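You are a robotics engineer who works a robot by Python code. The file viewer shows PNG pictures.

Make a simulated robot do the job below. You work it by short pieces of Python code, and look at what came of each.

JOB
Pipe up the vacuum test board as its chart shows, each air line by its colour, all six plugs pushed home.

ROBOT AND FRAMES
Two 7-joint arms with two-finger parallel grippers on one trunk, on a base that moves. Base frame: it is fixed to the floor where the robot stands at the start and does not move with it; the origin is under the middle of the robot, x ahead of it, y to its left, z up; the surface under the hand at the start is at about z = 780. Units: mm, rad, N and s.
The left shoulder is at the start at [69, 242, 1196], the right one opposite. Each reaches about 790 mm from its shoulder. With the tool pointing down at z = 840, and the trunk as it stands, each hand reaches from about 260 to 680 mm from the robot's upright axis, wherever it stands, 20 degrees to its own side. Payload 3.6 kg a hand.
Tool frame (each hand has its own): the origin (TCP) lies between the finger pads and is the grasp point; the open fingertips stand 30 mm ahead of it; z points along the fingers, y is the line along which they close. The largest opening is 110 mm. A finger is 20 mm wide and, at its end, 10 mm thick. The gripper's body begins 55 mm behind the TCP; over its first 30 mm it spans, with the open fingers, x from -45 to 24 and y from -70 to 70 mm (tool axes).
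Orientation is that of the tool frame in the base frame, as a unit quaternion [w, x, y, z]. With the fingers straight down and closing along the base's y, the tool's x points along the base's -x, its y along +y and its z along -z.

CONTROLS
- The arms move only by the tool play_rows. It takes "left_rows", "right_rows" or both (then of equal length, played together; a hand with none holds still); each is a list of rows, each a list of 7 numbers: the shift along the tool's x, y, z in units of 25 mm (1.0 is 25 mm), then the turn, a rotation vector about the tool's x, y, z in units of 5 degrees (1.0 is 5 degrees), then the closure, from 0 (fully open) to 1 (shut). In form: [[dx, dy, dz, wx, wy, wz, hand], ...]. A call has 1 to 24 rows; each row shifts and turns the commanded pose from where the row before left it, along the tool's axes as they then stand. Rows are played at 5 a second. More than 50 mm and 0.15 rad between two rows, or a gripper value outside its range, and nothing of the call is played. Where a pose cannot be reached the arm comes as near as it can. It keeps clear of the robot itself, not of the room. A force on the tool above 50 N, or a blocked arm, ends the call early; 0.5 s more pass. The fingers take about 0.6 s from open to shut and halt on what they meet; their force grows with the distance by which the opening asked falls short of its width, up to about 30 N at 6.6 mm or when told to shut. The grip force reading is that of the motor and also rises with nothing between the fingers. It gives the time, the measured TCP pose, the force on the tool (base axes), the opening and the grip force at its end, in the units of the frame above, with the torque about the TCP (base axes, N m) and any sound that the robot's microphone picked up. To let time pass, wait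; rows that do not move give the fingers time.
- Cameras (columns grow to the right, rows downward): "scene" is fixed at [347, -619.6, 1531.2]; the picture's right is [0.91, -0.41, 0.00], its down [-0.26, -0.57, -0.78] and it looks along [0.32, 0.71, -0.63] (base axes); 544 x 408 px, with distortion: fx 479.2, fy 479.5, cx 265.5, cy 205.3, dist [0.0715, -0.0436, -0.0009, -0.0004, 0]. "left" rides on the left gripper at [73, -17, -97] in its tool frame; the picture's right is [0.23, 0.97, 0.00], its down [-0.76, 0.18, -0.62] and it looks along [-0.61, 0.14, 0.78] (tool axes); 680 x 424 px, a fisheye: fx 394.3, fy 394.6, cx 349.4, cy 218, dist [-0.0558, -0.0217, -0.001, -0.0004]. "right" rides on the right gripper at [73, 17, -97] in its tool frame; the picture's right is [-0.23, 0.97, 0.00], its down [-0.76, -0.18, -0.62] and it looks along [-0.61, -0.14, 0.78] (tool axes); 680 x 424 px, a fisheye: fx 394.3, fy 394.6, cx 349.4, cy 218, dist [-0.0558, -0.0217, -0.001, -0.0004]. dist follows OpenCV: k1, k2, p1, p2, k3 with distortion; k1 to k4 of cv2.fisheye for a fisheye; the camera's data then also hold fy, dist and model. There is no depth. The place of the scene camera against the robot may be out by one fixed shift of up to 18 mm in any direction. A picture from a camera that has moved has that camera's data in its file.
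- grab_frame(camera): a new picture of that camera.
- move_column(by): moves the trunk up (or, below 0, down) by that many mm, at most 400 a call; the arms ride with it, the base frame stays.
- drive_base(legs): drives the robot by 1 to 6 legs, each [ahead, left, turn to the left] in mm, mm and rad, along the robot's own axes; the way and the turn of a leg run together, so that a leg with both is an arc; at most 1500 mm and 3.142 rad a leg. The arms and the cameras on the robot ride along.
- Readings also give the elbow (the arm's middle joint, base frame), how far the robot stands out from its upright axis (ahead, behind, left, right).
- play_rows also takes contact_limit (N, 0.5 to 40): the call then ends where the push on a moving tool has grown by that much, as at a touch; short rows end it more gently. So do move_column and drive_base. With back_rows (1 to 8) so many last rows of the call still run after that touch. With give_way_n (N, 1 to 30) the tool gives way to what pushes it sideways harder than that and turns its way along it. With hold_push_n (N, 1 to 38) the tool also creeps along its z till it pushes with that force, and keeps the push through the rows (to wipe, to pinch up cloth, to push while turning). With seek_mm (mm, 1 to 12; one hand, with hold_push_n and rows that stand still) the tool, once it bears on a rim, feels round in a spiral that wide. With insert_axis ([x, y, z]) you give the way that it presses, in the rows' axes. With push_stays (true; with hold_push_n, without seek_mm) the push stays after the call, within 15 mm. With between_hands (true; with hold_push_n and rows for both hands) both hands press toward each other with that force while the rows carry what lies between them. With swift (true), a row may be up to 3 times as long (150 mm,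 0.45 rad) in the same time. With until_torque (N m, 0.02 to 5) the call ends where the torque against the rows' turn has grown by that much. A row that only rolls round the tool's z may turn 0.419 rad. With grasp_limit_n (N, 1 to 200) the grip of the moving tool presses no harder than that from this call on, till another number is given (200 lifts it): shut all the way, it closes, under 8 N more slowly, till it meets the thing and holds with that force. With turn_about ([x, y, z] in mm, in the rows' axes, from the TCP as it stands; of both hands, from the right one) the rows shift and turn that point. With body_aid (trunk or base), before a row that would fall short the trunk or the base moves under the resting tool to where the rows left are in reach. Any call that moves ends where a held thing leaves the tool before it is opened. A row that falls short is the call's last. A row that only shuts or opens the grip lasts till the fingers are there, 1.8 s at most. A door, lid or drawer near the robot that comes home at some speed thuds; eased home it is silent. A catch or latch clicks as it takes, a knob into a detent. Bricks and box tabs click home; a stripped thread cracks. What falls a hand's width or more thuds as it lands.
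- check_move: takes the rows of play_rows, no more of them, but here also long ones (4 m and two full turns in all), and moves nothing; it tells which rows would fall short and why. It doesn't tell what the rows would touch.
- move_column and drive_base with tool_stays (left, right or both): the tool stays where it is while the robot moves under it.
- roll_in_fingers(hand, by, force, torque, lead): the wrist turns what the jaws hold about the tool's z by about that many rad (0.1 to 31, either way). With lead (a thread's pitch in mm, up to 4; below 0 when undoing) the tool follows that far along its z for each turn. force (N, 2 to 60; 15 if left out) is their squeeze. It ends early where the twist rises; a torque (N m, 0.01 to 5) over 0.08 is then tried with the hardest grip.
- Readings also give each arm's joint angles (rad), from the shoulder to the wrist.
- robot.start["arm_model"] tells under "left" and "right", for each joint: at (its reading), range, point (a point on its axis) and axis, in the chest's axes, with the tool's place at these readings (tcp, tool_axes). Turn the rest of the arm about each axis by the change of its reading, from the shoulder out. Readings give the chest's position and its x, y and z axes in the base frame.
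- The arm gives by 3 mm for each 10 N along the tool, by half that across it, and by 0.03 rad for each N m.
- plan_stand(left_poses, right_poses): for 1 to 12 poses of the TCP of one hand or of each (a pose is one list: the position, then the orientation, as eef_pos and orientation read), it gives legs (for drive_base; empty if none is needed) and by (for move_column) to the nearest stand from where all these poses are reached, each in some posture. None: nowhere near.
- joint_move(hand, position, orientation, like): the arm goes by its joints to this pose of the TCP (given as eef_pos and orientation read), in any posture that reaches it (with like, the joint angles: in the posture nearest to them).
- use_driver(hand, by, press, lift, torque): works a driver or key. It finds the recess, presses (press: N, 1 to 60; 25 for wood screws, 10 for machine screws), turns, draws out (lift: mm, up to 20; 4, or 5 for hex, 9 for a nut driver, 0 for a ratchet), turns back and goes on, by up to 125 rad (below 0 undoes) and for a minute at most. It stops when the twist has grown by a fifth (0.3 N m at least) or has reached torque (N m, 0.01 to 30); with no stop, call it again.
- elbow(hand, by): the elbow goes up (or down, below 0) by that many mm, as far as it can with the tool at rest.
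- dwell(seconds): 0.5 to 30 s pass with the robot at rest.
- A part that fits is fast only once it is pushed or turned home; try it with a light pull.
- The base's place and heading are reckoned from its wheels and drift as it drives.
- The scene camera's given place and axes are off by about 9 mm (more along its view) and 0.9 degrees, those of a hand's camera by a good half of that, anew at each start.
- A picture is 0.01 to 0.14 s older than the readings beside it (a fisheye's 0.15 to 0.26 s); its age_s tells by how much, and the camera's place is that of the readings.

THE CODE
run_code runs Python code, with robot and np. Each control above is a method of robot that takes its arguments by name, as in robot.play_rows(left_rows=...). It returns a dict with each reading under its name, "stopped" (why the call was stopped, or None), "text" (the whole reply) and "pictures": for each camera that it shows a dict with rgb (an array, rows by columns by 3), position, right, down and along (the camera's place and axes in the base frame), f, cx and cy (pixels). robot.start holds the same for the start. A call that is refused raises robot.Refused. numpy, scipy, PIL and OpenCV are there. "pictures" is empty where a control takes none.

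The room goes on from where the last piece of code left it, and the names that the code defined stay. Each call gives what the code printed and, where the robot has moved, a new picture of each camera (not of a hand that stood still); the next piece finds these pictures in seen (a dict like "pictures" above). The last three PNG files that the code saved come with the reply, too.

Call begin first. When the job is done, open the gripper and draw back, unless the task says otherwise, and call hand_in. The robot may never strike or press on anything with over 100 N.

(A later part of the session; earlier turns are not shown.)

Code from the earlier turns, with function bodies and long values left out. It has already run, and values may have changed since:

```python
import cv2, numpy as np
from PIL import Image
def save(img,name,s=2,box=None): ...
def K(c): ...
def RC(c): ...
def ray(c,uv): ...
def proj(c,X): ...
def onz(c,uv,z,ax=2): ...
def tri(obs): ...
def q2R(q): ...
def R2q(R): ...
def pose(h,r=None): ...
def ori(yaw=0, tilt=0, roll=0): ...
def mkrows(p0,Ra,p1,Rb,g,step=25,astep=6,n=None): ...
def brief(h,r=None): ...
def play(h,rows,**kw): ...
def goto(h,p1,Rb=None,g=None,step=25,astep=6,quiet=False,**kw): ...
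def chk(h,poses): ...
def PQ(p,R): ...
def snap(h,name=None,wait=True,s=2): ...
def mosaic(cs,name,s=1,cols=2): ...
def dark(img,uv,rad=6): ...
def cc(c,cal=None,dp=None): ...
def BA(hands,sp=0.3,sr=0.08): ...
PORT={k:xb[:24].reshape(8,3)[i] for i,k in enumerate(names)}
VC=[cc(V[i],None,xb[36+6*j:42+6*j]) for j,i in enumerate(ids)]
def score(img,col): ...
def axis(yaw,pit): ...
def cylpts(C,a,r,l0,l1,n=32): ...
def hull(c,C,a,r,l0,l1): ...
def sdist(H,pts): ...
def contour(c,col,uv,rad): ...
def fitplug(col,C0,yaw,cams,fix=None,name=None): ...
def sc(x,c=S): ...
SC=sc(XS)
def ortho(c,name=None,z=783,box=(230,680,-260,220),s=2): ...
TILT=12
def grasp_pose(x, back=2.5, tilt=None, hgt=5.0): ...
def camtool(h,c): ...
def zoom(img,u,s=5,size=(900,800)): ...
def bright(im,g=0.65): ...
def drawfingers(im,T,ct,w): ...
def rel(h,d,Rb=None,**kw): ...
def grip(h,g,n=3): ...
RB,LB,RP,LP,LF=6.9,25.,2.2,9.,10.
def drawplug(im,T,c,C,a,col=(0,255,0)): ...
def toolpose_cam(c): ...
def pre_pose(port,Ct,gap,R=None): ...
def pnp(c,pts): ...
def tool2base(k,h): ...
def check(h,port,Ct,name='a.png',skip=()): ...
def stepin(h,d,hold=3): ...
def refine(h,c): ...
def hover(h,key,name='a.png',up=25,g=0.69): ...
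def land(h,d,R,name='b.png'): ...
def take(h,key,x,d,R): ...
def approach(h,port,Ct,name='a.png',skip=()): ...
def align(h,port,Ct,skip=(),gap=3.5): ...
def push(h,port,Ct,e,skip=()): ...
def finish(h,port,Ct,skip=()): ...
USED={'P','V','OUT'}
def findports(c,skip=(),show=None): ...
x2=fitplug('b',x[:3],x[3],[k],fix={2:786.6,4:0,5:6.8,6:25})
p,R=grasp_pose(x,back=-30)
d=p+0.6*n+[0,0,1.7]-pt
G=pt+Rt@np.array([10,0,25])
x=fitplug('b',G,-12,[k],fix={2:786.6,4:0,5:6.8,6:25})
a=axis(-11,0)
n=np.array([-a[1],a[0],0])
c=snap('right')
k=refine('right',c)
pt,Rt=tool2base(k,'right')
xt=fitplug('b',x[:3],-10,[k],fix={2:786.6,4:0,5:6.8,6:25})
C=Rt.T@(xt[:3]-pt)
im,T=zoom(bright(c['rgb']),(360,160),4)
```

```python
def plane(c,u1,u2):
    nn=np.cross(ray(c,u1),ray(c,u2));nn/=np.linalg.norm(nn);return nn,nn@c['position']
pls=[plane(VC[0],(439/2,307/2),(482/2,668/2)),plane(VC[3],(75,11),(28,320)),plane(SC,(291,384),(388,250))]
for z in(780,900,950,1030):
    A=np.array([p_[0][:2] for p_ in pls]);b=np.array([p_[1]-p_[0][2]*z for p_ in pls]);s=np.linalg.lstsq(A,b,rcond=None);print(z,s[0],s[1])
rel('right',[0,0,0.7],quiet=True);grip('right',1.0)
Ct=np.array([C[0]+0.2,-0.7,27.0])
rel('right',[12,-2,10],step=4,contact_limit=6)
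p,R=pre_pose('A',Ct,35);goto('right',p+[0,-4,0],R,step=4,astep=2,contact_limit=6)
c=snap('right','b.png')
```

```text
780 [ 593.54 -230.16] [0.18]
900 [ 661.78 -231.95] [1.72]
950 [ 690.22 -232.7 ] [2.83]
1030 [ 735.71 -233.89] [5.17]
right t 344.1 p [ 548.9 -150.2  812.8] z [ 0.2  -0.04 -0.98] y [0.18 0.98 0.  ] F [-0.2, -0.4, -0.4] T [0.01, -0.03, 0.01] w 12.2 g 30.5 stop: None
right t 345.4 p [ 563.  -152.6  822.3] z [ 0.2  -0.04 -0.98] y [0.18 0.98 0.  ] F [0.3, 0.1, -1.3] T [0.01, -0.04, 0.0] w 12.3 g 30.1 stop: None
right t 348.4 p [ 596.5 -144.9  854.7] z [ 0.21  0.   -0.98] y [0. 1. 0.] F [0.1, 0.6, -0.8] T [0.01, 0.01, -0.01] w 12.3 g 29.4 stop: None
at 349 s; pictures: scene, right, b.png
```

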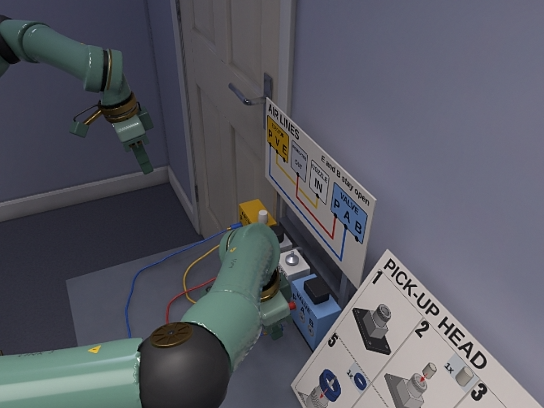

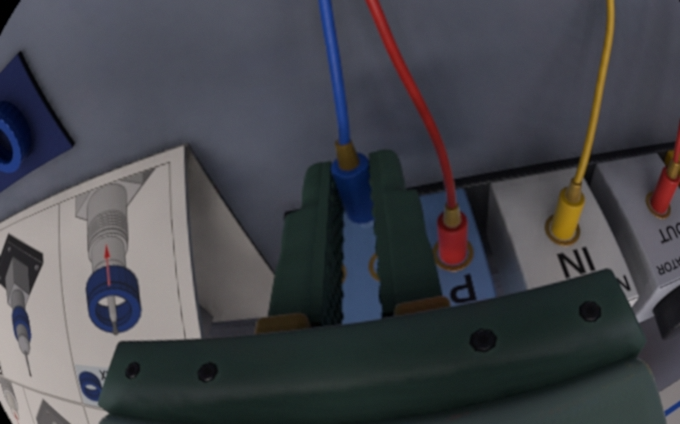

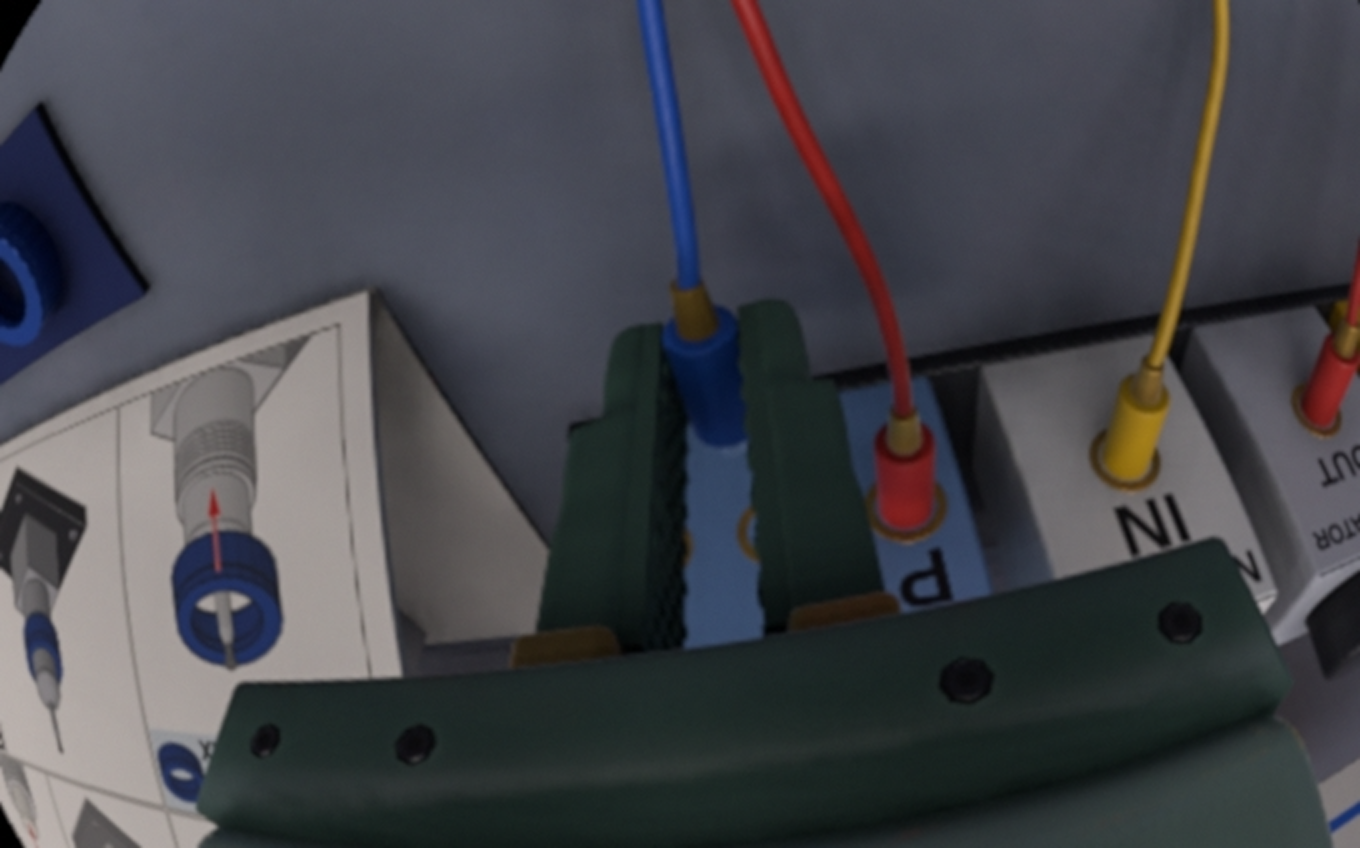

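```python
p,R=pre_pose('A',Ct,12);goto('right',p,R,step=4,contact_limit=6)
e,c=check('right','A',Ct,'b.png',('A',))
stepin('right',[-4-e[0],-e[1]+0.1,-e[2]+0.2]);e,c=check('right','A',Ct,'a.png',('A',))
```

```text
right t 350.9 p [ 621.6 -141.   854.4] z [ 0.21  0.   -0.98] y [-0.01  1.    0.  ] F [0.4, 0.3, -0.1] T [0.0, -0.02, 0.0] w 12.3 g 29.8 stop: None
ports [] dp [0. 0. 0. 0. 0. 0.] tcp vis [ 621.08 -141.45  853.94] read [ 621.6 -141.1  854.4]
tip-port [-11.55   0.61  -1.02] axis yaw,pitch [0.4  0.04] F [-0.1, -0.1, -1.1]
d [ 7.55 -0.51  1.22] p [628.9, -142.8, 855.2] F [ 0.02  0.29 -0.17] T [0.0, 0.01, -0.01] w 12.3  
ports [] dp [0. 0. 0. 0. 0. 0.] tcp vis [ 628.61 -142.89  856.14] read [ 628.9 -142.7  855.2]
tip-port [-4.05 -0.81  1.16] axis yaw,pitch [ 0.41 -0.02] F [0.5, -0.1, -1.4]
at 353 s; pictures: scene, right, b.png, a.png
```

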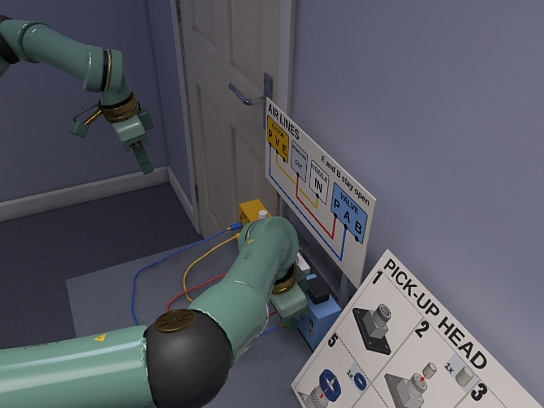

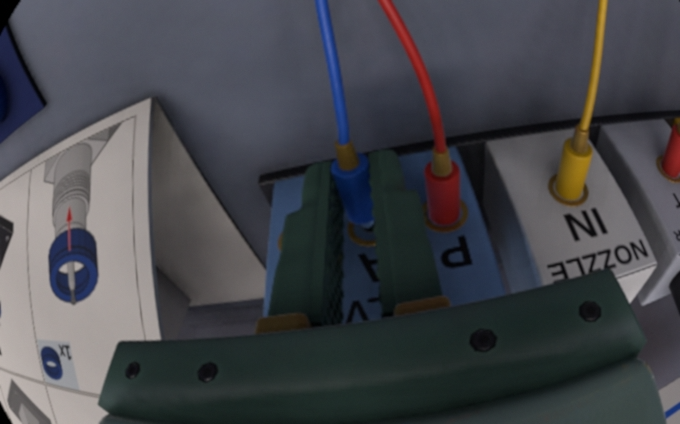

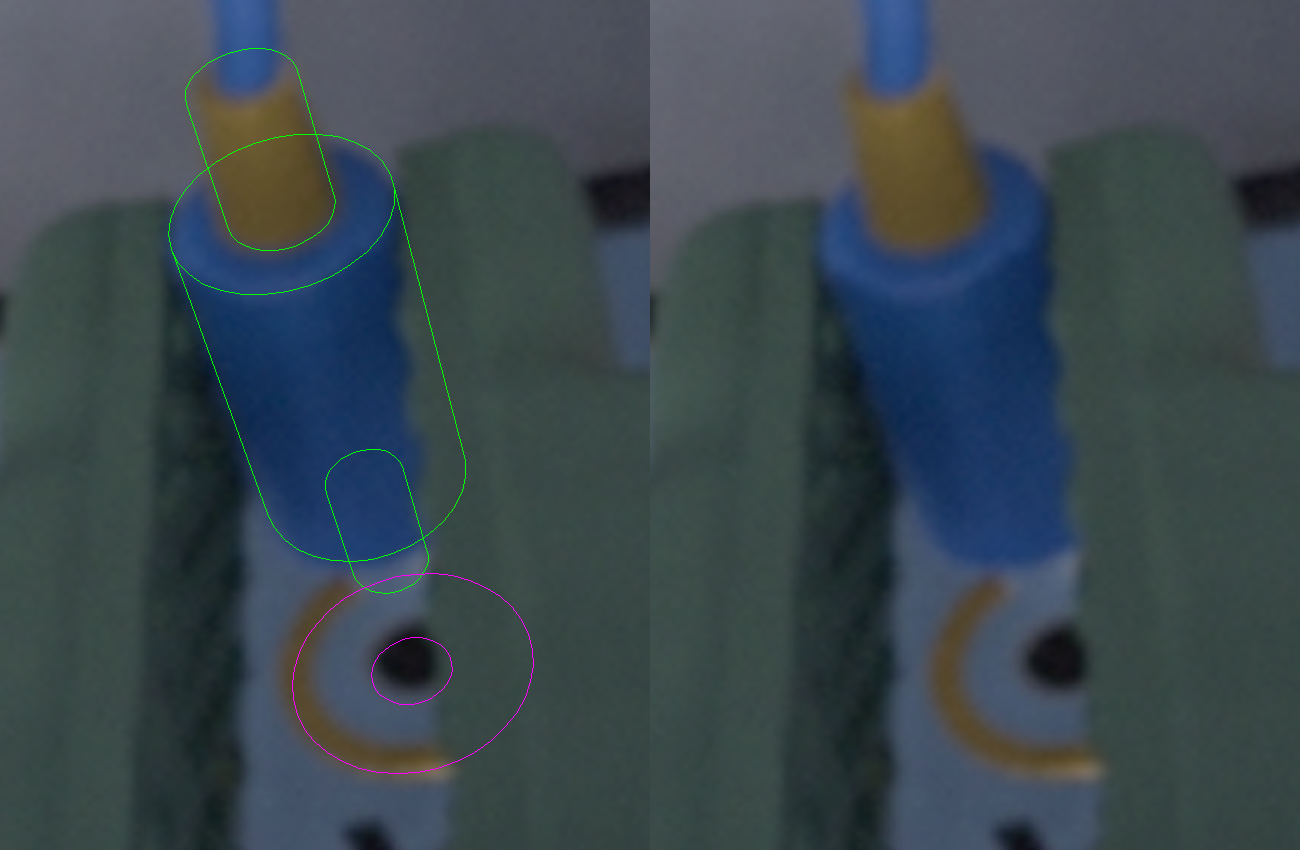

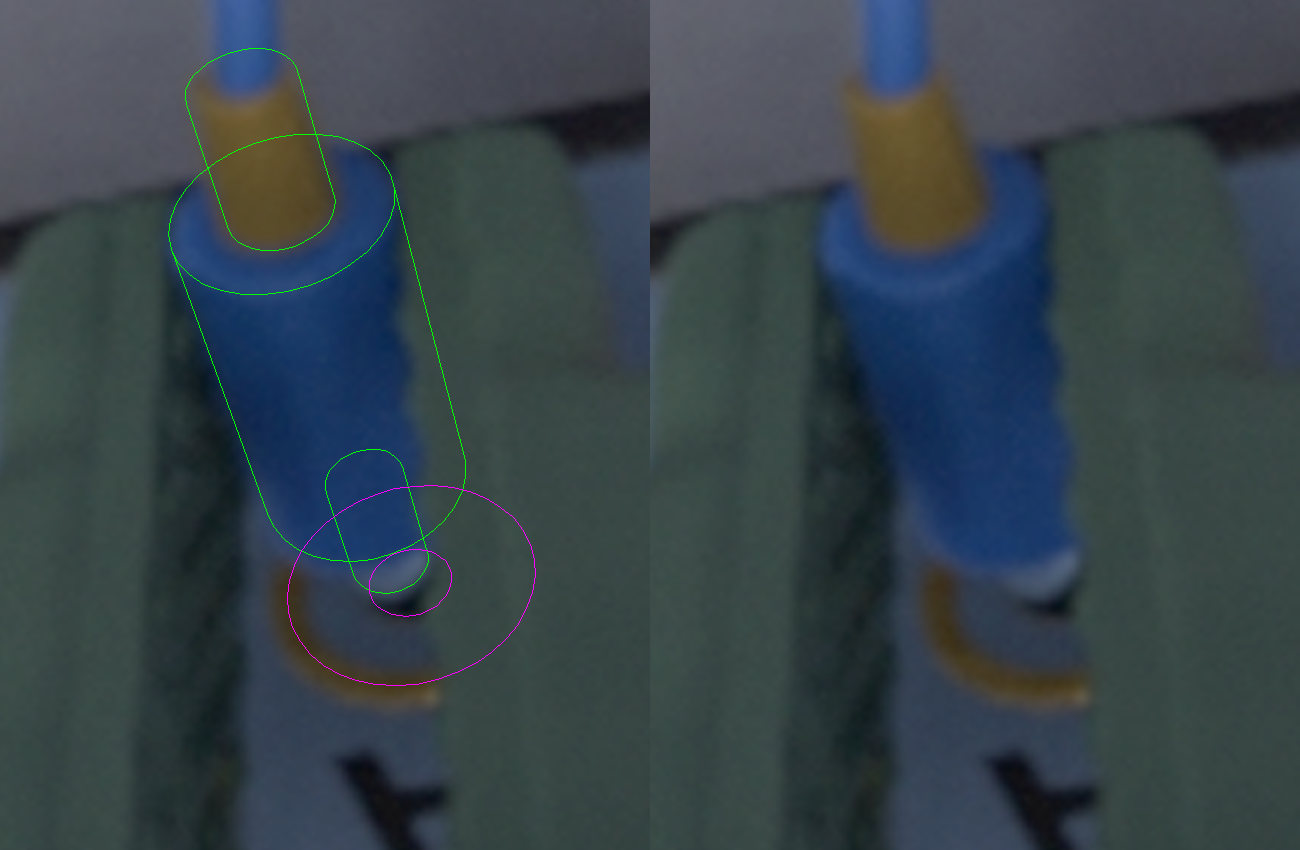

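```python
Ct=Ct+np.array([-0.4,0,0.0])
stepin('right',[-2,0.9,-0.9]);stepin('right',[2,0,0]);e,c=check('right','A',Ct,'a.png',('A',))
```

```text
d [-2.   0.9 -0.9] p [628.2, -142.1, 855.7] F [ 0.29  0.06 -0.15] T [0.01, 0.01, 0.0] w 12.3  
d [2. 0. 0.] p [629.0, -142.3, 854.9] F [-0.36  0.07  0.01] T [0.02, 0.01, -0.04] w 12.3  
ports [] dp [0. 0. 0. 0. 0. 0.] tcp vis [ 628.91 -142.39  855.74] read [ 629.  -142.3  854.9]
tip-port [-3.36 -0.31  0.84] axis yaw,pitch [ 0.41 -0.02] F [0.0, 0.1, -0.1]
at 355 s; pictures: scene, a.png
```

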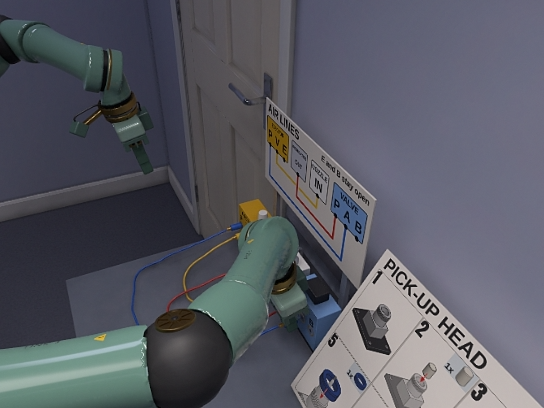

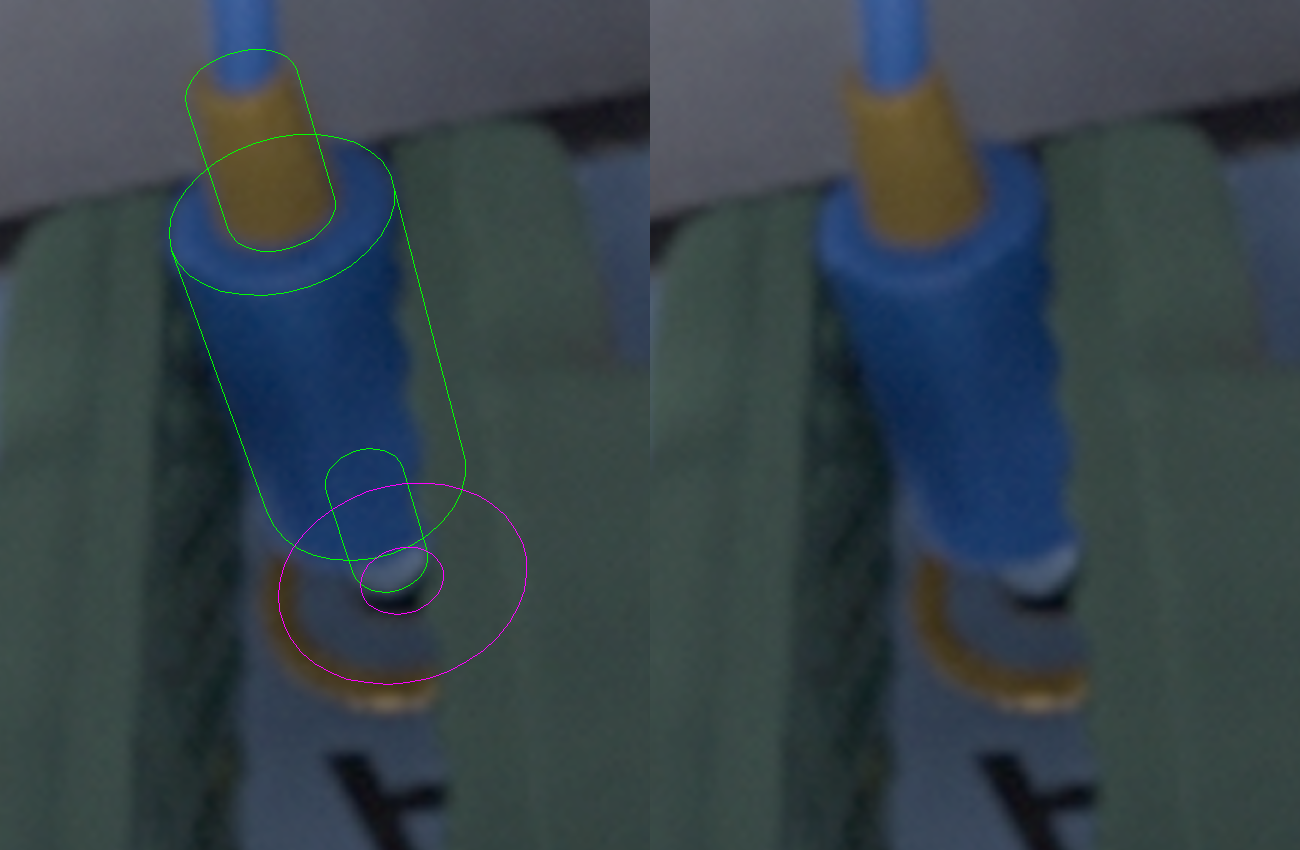

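```python
stepin('right',[0.5,0.3,-0.5]);e,c=push('right','A',Ct,e+[0.5,0,0],('A',))
```

```text
d [ 0.5  0.3 -0.5] p [630.0, -140.9, 855.1] F [ 0.17  0.37 -0.09] T [0.0, 0.01, 0.0] w 12.3  
d [1. 0. 0.] p [630.5, -140.9, 855.4] F [ 0.25 -0.07 -0.16] T [-0.03, 0.0, 0.0] w 12.3  
d [1. 0. 0.] p [630.5, -141.1, 854.3] F [-0.08  0.46  0.18] T [-0.03, 0.0, 0.0] w 12.3  
d [1. 0. 0.] p [631.8, -142.2, 854.7] F [-0.17 -0.09 -1.21] T [-0.04, 0.05, 0.03] w 12.3  
d [1. 0. 0.] p [632.0, -142.0, 854.8] F [-1.8  -1.86 -2.3 ] T [-0.01, 0.12, -0.07] w 12.3  
d [ 1.   -0.22 -0.34] p [632.4, -142.1, 852.7] F [-3.01 -1.9  -3.19] T [-0.07, 0.12, -0.03] w 12.3  
d [ 1.   -0.23 -0.48] p [632.8, -142.3, 852.6] F [-2.68 -0.38 -1.53] T [0.01, 0.1, 0.0] w 12.3  
d [ 1.    0.   -0.23] p [633.2, -142.0, 853.8] F [-3.68 -1.38 -1.37] T [-0.02, 0.09, -0.06] w 12.3  
d [1. 0. 0.] p [635.4, -140.9, 852.9] F [-5.07 -1.77 -1.17] T [-0.02, 0.16, -0.05] w 12.3  
d [ 1.   -0.21  0.  ] p [635.8, -140.9, 853.0] F [-6.07 -1.39 -0.7 ] T [-0.02, 0.18, -0.06] w 12.3  
d [1. 0. 0.] p [635.4, -141.2, 854.7] F [-6.86 -1.39 -0.74] T [-0.02, 0.15, -0.05] w 12.3  
d [1. 0. 0.] p [635.8, -141.2, 854.7] F [-8.15 -0.99 -0.45] T [-0.02, 0.22, 0.01] w 12.3  
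d [1. 0. 0.] p [637.5, -141.1, 854.1] F [-10.25  -1.97  -0.04] T [-0.07, 0.28, -0.06] w 12.3  
d [ 1.   -0.24  0.  ] p [637.9, -141.0, 854.2] F [-12.08  -2.53   0.04] T [-0.05, 0.29, -0.07] w 12.3  
d [ 1.  -0.3  0. ] p [639.1, -142.0, 852.9] F [-9.08 -2.05 -1.02] T [-0.03, 0.2, -0.05] w 12.3  
d [ 1.   -0.25  0.  ] p [640.6, -143.6, 854.9] F [-8.86 -0.4  -0.95] T [0.03, 0.23, -0.02] w 12.3  ['heard: snap']
d [1. 0. 0.] p [641.4, -142.3, 854.2] F [-9.6  -0.36 -0.77] T [-0.04, 0.29, 0.02] w 12.3  
d [1. 0. 0.] p [641.5, -142.3, 854.2] F [-10.7   -0.66  -1.08] T [0.0, 0.29, -0.06] w 12.3  
d [1. 0. 0.] p [641.5, -142.3, 854.3] F [-12.78  -0.44  -0.73] T [-0.01, 0.33, -0.07] w 12.3  
d [1. 0. 0.] p [641.7, -142.2, 854.3] F [-16.6   -0.76  -0.51] T [0.0, 0.42, -0.08] w 12.3  
d [1. 0. 0.] p [641.7, -142.2, 854.4] F [-19.6   -1.21   0.81] T [-0.08, 0.44, -0.06] w 12.3  
snap True
ports [] dp [0. 0. 0. 0. 0. 0.] tcp vis [ 642.23 -141.64  854.44] read [ 641.7 -142.2  854.4]
tip-port [ 9.51  0.46 -0.97] axis yaw,pitch [ 0.4  -1.01] F [-19.5, -1.1, 1.2]
at 375 s; pictures: scene, right, b.png
```

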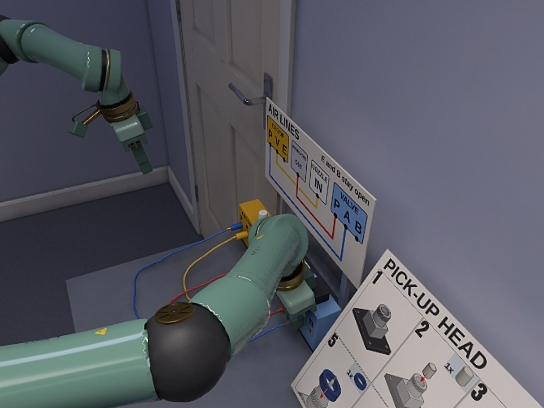

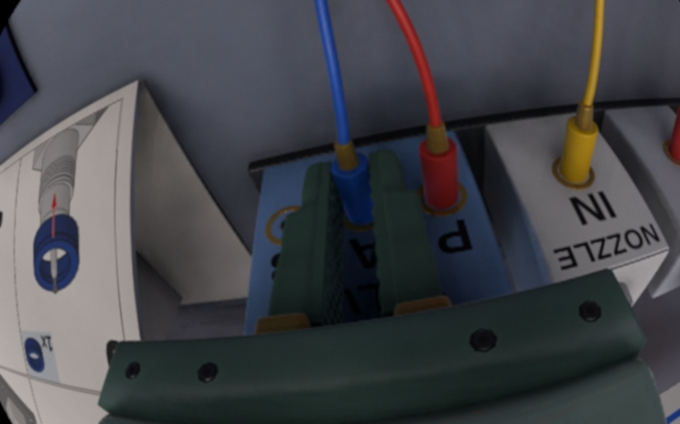

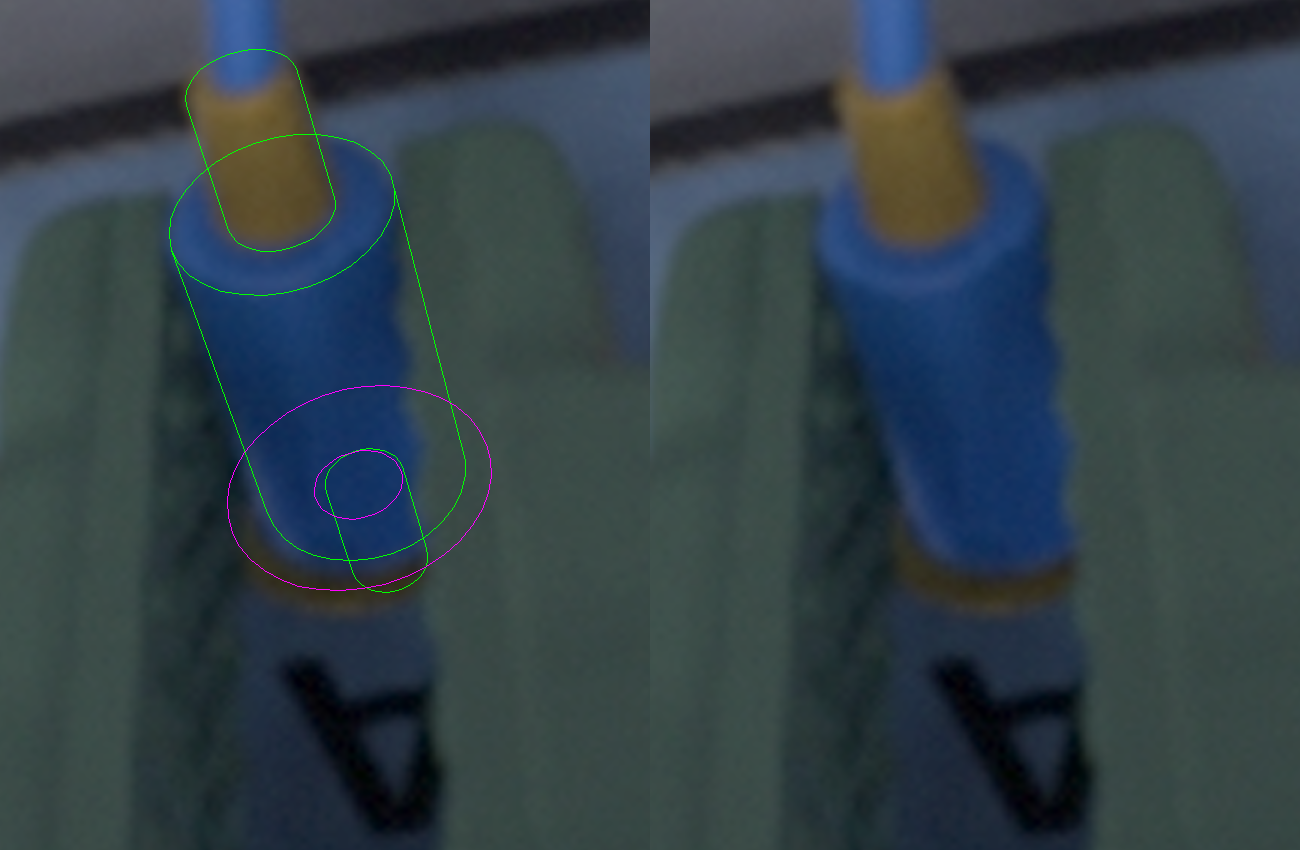

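```python
USED.add('A')
c=finish('right','A',Ct)
goto('right',(560,-110,960),ori(0,TILT),g=0.0)
fin=[]
for p,o in [((625,-110,955),ori(0,-5)),((625,-40,955),ori(0,-5))]:
    goto('right',p,o,contact_limit=6);fin.append(refine('right',snap('right')))
goto('right',(520,-60,1000),ori(0,TILT));goto('right',(500,-40,1060),ori(0,60));cch=snap('right')
save(np.ascontiguousarray(cch['rgb'][::-1,::-1]),'c.png',2)
goto('right',(450,-180,1050),ori(0,TILT))
mosaic(fin,'a.png',2,1)
```

```text
d [-1.5  0.   0. ] p [641.6, -142.3, 854.3] F [-16.03   0.6    0.74] T [-0.02, 0.41, -0.06] w 12.3  
d [-1.5  0.   0. ] p [641.5, -142.2, 854.2] F [-11.33  -0.77   0.73] T [-0.01, 0.33, -0.05] w 12.3  
d [-1.5  0.   0. ] p [641.4, -142.3, 854.1] F [-8.02  0.07  0.43] T [-0.02, 0.28, -0.04] w 12.3  
d [-1.5  0.   0. ] p [641.3, -142.2, 854.0] F [-4.11 -0.41  0.35] T [-0.04, 0.17, -0.06] w 12.3  
d [-0.7  0.   0. ] p [641.3, -142.2, 854.0] F [-4.31 -0.65  0.14] T [-0.03, 0.16, -0.04] w 12.3  
d [-0.7  0.   0. ] p [641.2, -142.3, 854.0] F [-1.05  1.24 -1.61] T [0.03, 0.08, 0.01] w 12.3  
d [-0.7  0.   0. ] p [641.1, -142.4, 853.9] F [ 1.44  1.94 -1.47] T [0.07, 0.05, 0.08] w 12.3  
d [-0.7  0.   0. ] p [641.1, -142.4, 853.9] F [ 1.72  2.26 -1.35] T [0.02, 0.03, 0.03] w 12.3  
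d [-0.7  0.   0. ] p [641.0, -142.4, 853.8] F [ 4.26  3.43 -1.47] T [0.06, -0.05, 0.06] w 12.3  
ports [] dp [0. 0. 0. 0. 0. 0.] tcp vis [ 640.47 -140.96  853.75] read [ 641.  -142.5  853.8]
tip-port [ 8.3   1.29 -1.04] axis yaw,pitch [0.59 0.21] F [4.7, 3.1, -2.4]
d [1.5 0.  0. ] p [641.1, -142.4, 853.9] F [ 0.    2.45 -0.97] T [0.03, 0.03, 0.03] w 12.3  
right t 385.5 p [ 642.5 -141.8  853.4] z [ 0.21  0.   -0.98] y [-0.  1.  0.] F [-0.1, -0.3, 0.4] T [0.02, 0.0, 0.02] w 19.5 g 0.1 stop: None
right t 387.5 p [ 632.4 -143.1  889.3] z [ 0.21  0.   -0.98] y [-0.  1.  0.] F [0.0, 0.2, 0.7] T [-0.01, -0.02, 0.0] w 19.5 g 0.0 stop: None
right t 388.4 p [ 600.4 -143.   919.3] z [ 0.21  0.   -0.98] y [0. 1. 0.] F [0.5, 0.3, 0.2] T [-0.03, 0.03, -0.02] w 19.5 g 0.2 stop: None
right t 390.0 p [ 561.3 -109.8  959.8] z [ 0.21 -0.01 -0.98] y [-0.    1.   -0.01] F [1.6, 0.3, 0.4] T [0.03, 0.04, 0.03] w 109.8 g 0.0 stop: None
right t 393.0 p [ 624.4 -108.8  953.9] z [-0.09  0.01 -1.  ] y [-0.01  1.    0.01] F [0.6, 0.8, 0.2] T [-0.03, 0.04, 0.02] w 109.8 g 0.1 stop: None
right t 396.7 p [627.  -40.2 955.1] z [-0.09  0.   -1.  ] y [ 0.  1. -0.] F [-0.1, -0.5, -0.7] T [0.02, -0.04, 0.04] w 109.8 g 0.1 stop: None
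right t 398.6 p [519.1 -59.7 997.9] z [ 0.21 -0.01 -0.98] y [ 0.    1.   -0.01] F [0.5, -0.2, 0.2] T [-0.02, 0.03, -0.02] w 109.8 g 0.1 stop: None
right t 400.7 p [ 500.5  -40.2 1062.3] z [ 0.86  0.   -0.51] y [-0.  1.  0.] F [-0.5, -0.3, -0.8] T [0.02, -0.02, 0.0] w 109.8 g 0.1 stop: None
right t 403.2 p [ 451.9 -182.  1048.6] z [ 0.21  0.   -0.98] y [-0.  1.  0.] F [0.1, 0.0, -0.1] T [-0.03, 0.01, -0.02] w 109.8 g 0.0 stop: None
at 403 s; pictures: scene, right, b.png, c.png, a.png
```

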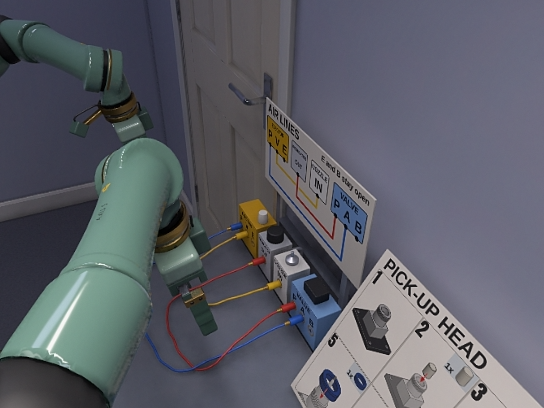

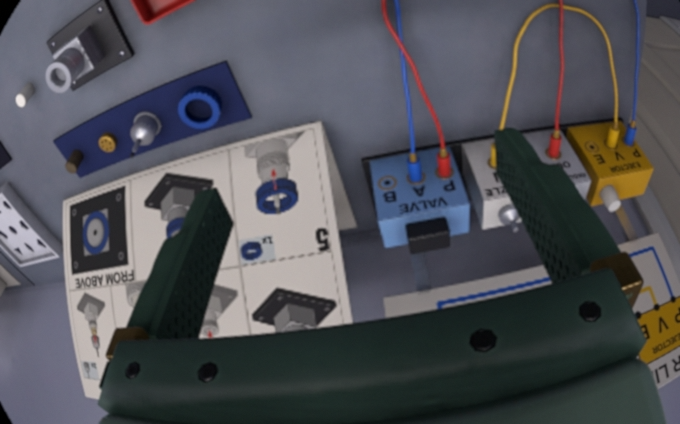

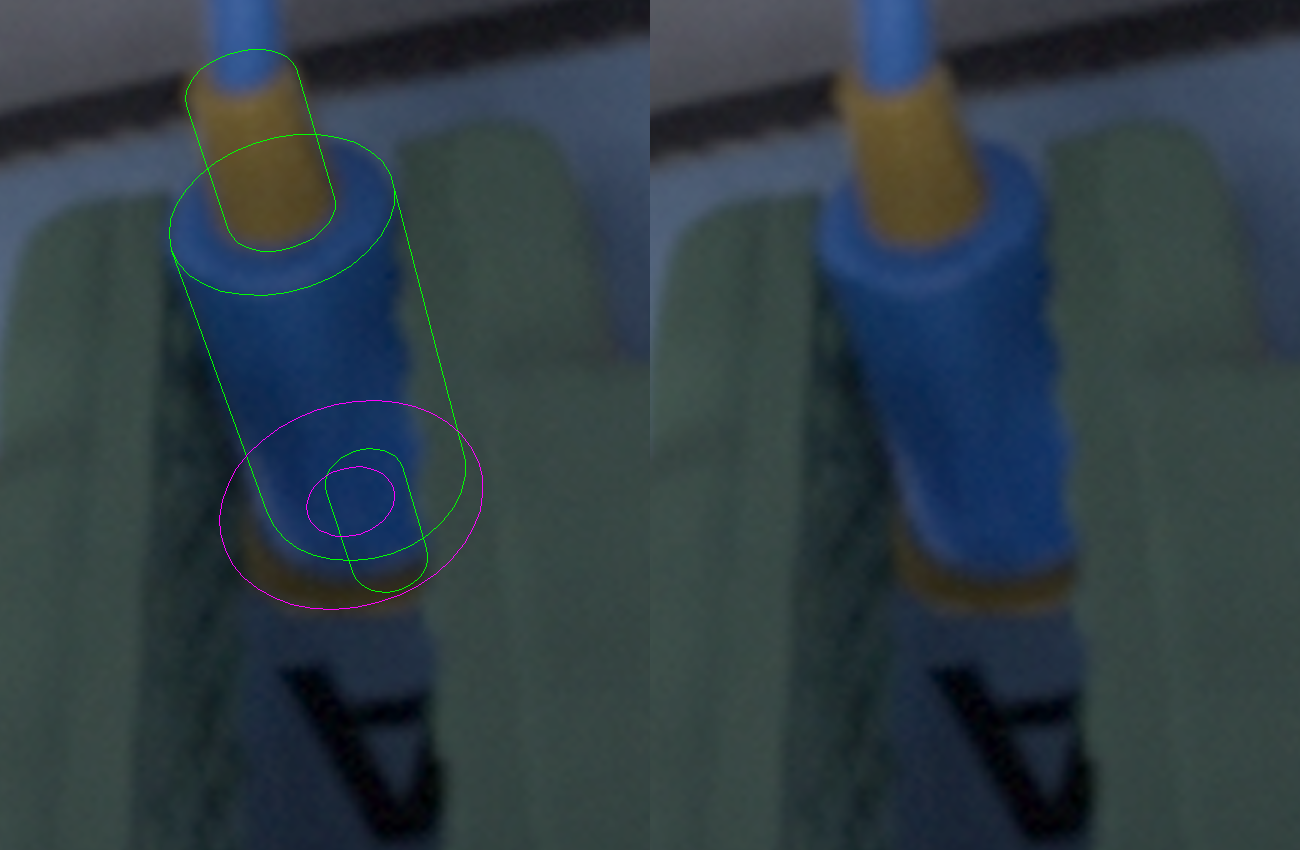

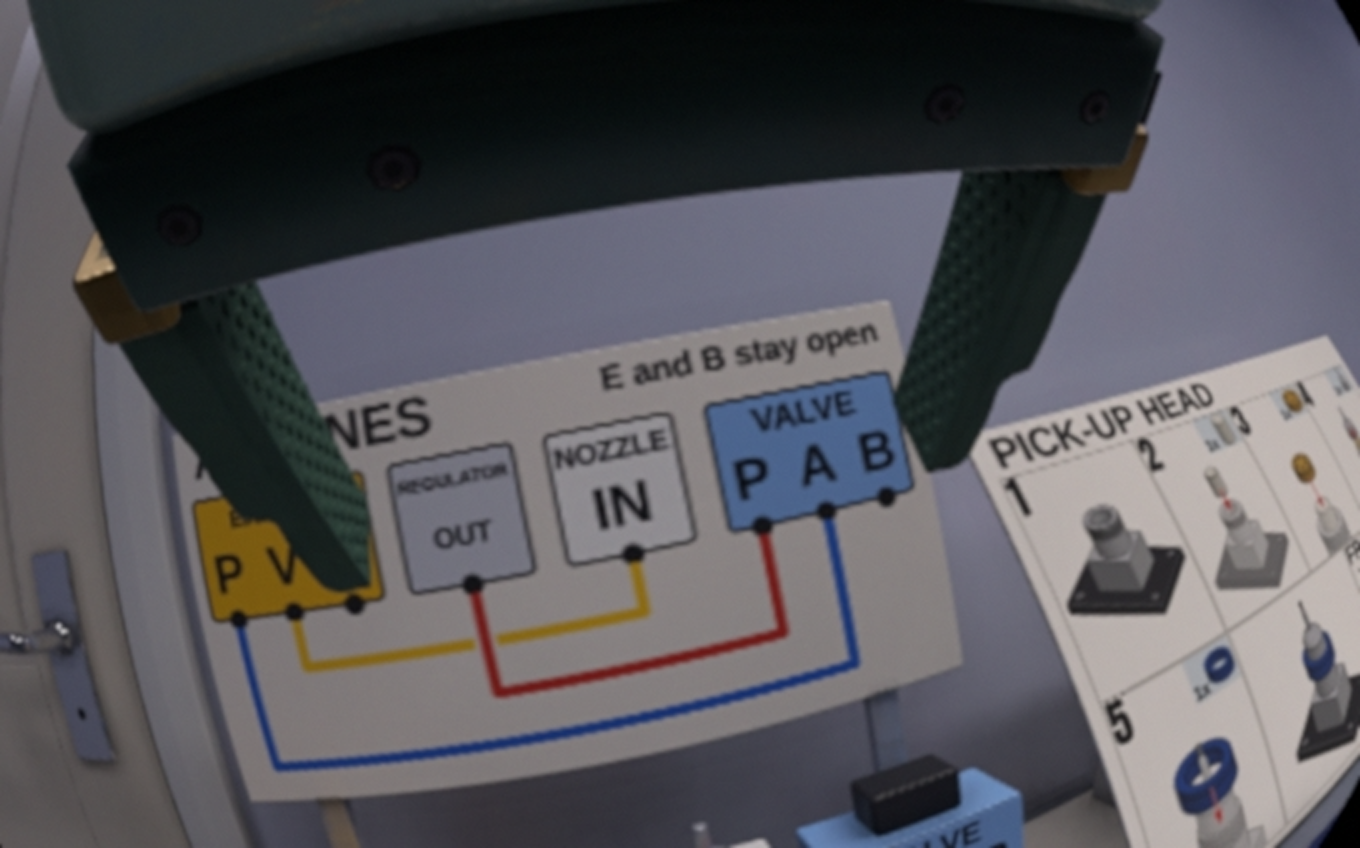

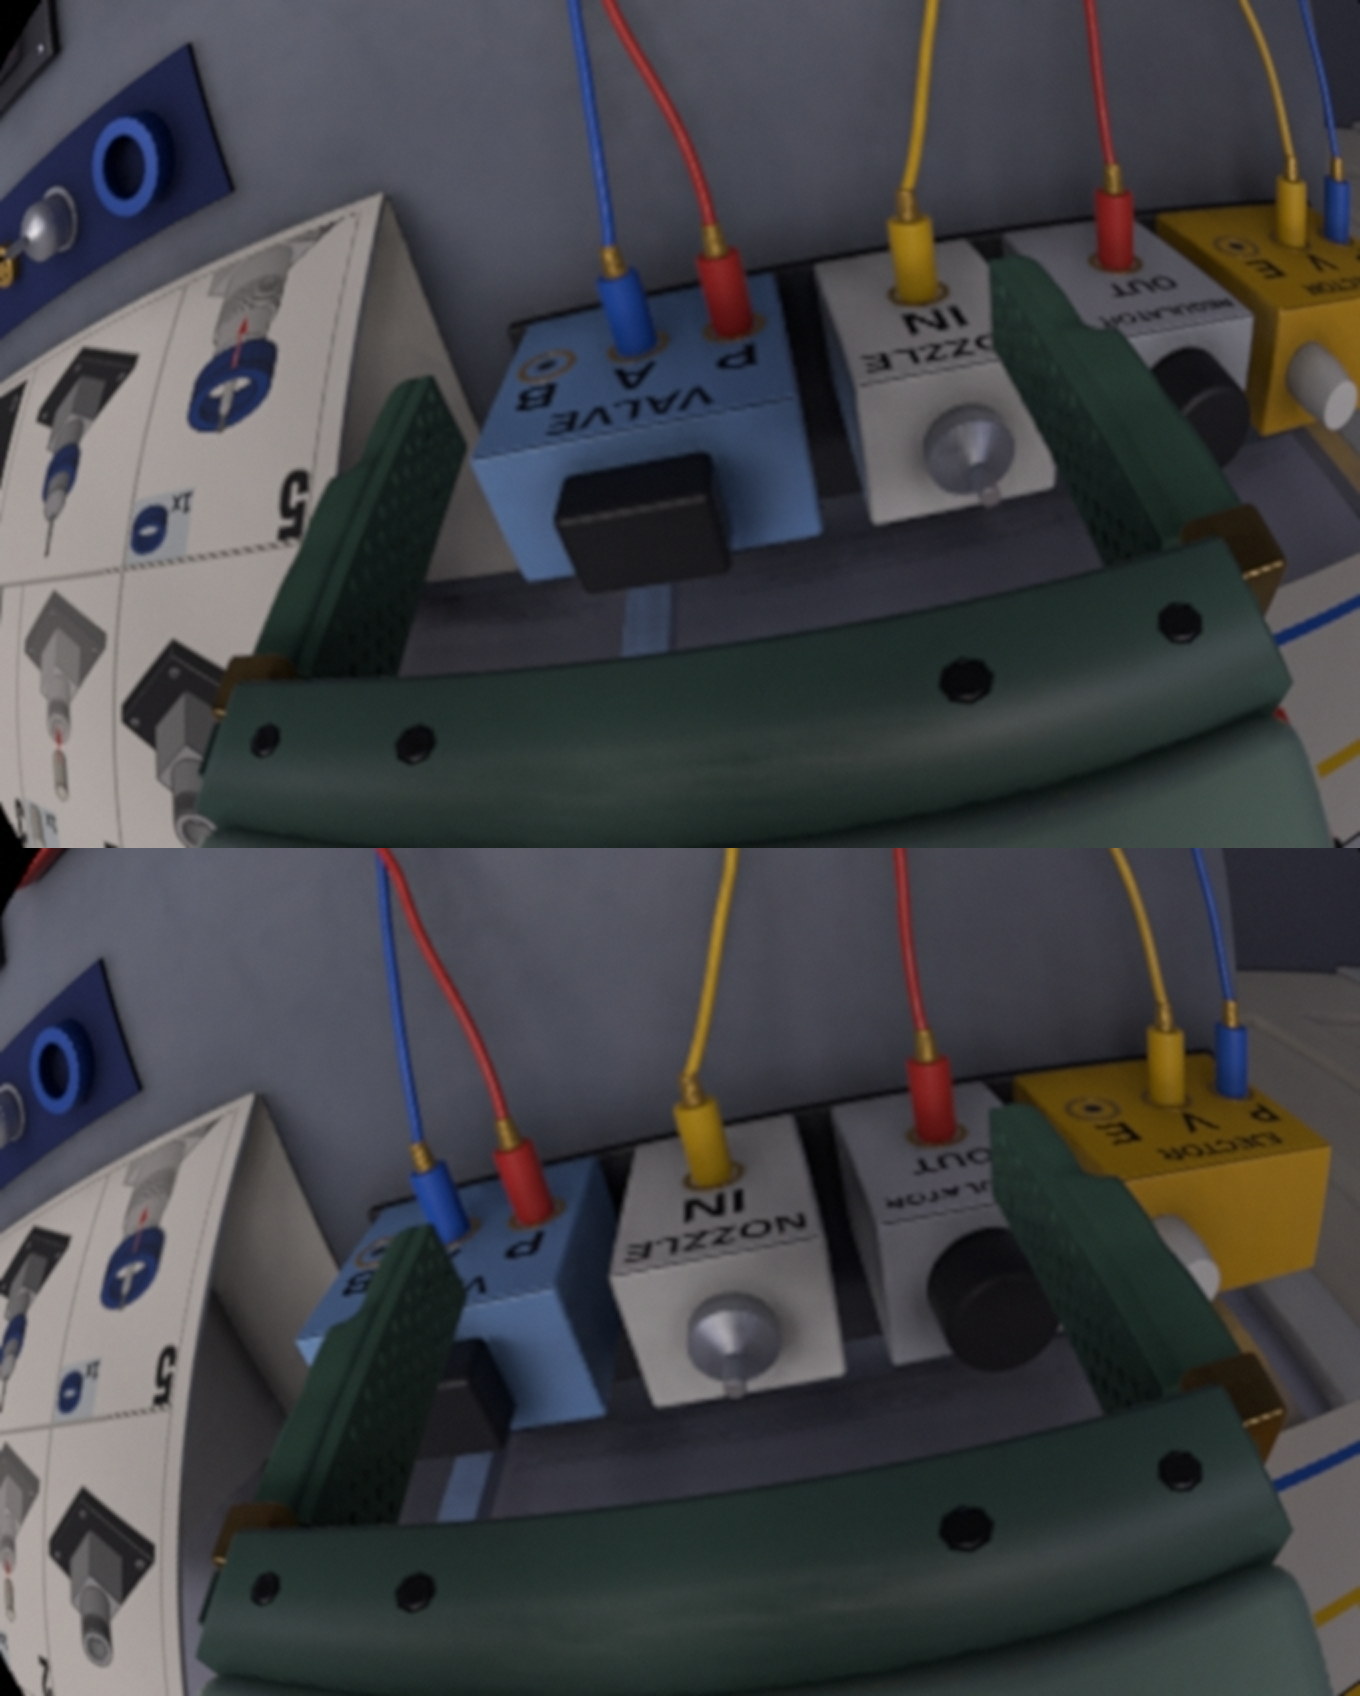

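```python
ims=[]
for k,n_ in((fin[0],'A'),(fin[0],'Pv'),(fin[1],'IN'),(fin[1],'OUT'),(fin[1],'V'),(fin[1],'P')):
    C=PORT[n_]-[LB/2+0.4,0,0];im,T=zoom(bright(k['rgb']),proj(k,C),7,(400,500))
    for r_,l0,l1 in((RB,-LB/2,LB/2),(3.3,-LB/2-LF,-LB/2)):cv2.polylines(im,[T(hull(k,C,np.array([1.,0,0]),r_,l0,l1))],True,(0,255,0),1)
    cv2.putText(im,n_,(10,30),0,1,(255,255,255),2);ims.append(im)
mosaic(ims,'a.png',1,3)
goto('left',(450,230,1060),ori(0,TILT),g=0.0)
goto('right',(430,-200,1090),ori(0,TILT))
r=robot.dwell(seconds=3);print(r['text'][-400:])
```

```text
left t 404.2 p [ 448.6  232.4 1060. ] z [ 0.21 -0.   -0.98] y [ 0.  1. -0.] F [0.1, -1.0, 0.7] T [-0.02, -0.01, 0.01] w 109.7 g 0.1 stop: None
right t 405.2 p [ 429.4 -201.  1089.1] z [ 0.21  0.   -0.98] y [0. 1. 0.] F [0.0, -0.4, 0.2] T [-0.01, 0.0, 0.01] w 109.8 g 0.0 stop: None
1]
right_gripper_width: 109.8
right_grip_force: 0.1
right_joint angles: [2.705, 0.846, -1.943, 2.138, -1.672, 1.78, -2.505]
right_elbow: [255.3, -456.7, 1260.0]
trunk travel left (down, up): [-210.0, 554.0]
robot x, y, heading: [-2.5, 2.7, 0.002]
stands out: [481.0, 325.0, 549.0, 528.0]
chest position: [86.7, 0.3, 1096.5]
chest axes: [[0.9706, 0.0, -0.2409], [0.0, 1.0, 0.0], [0.2409, 0.0, 0.9706]]
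at 408 s; pictures: scene, right, left, a.png
```

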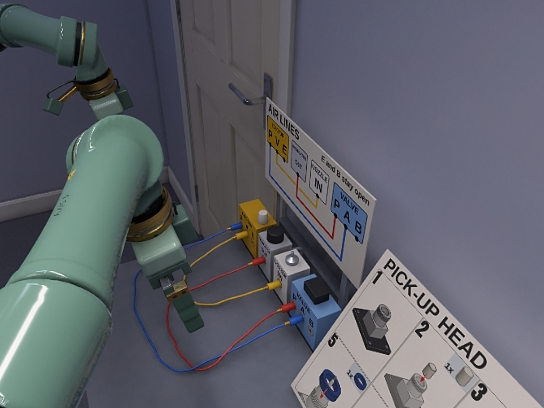

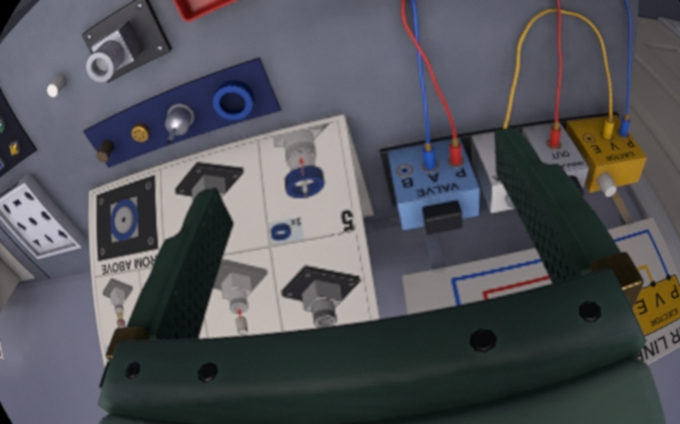

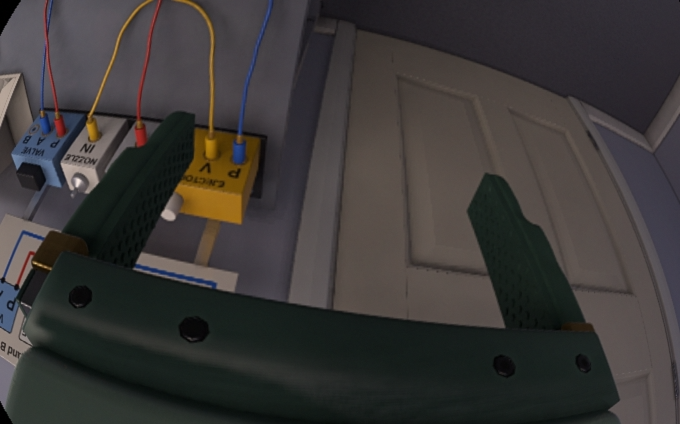

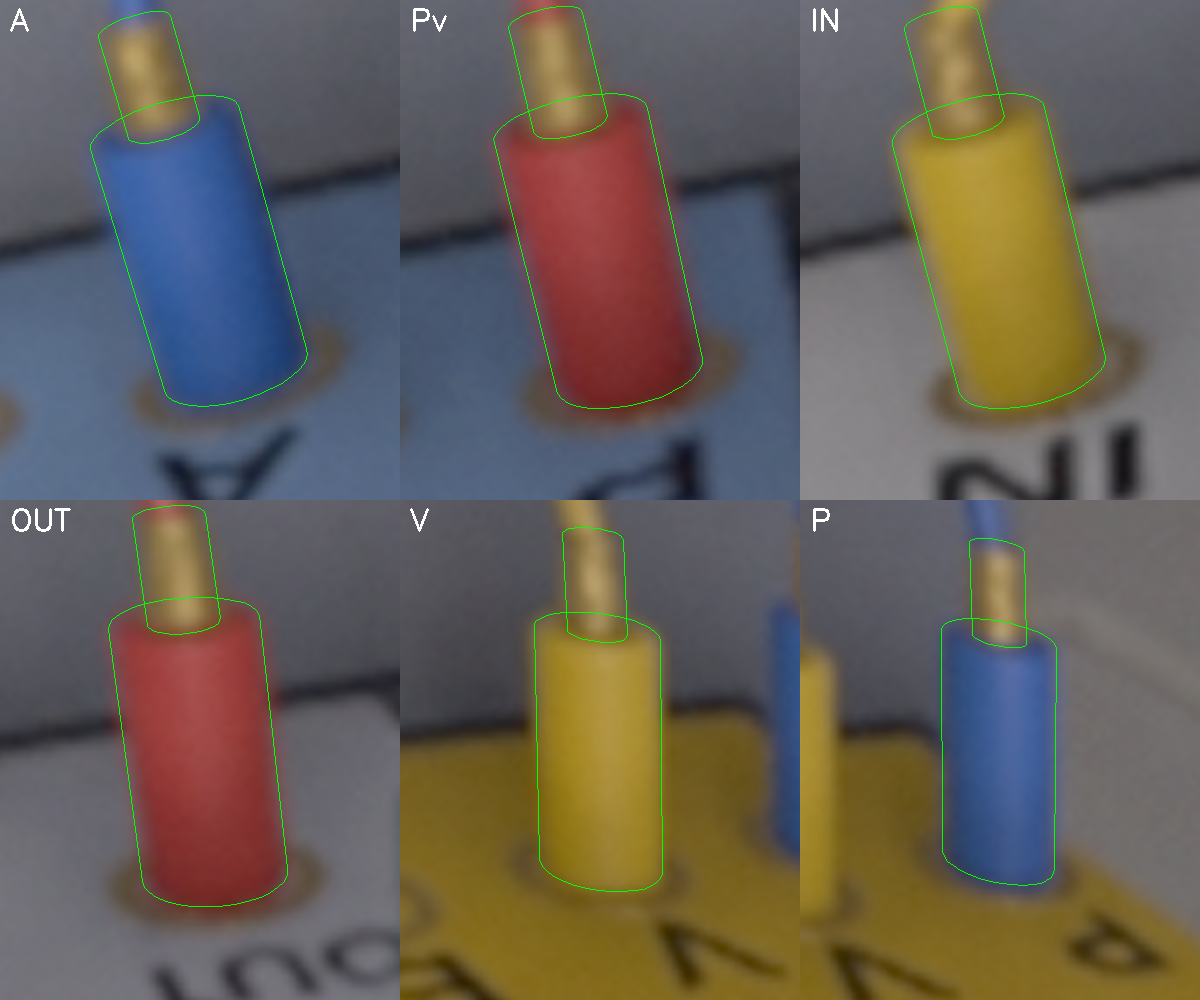

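Request:
hand_in()

```text
Handed in.
```

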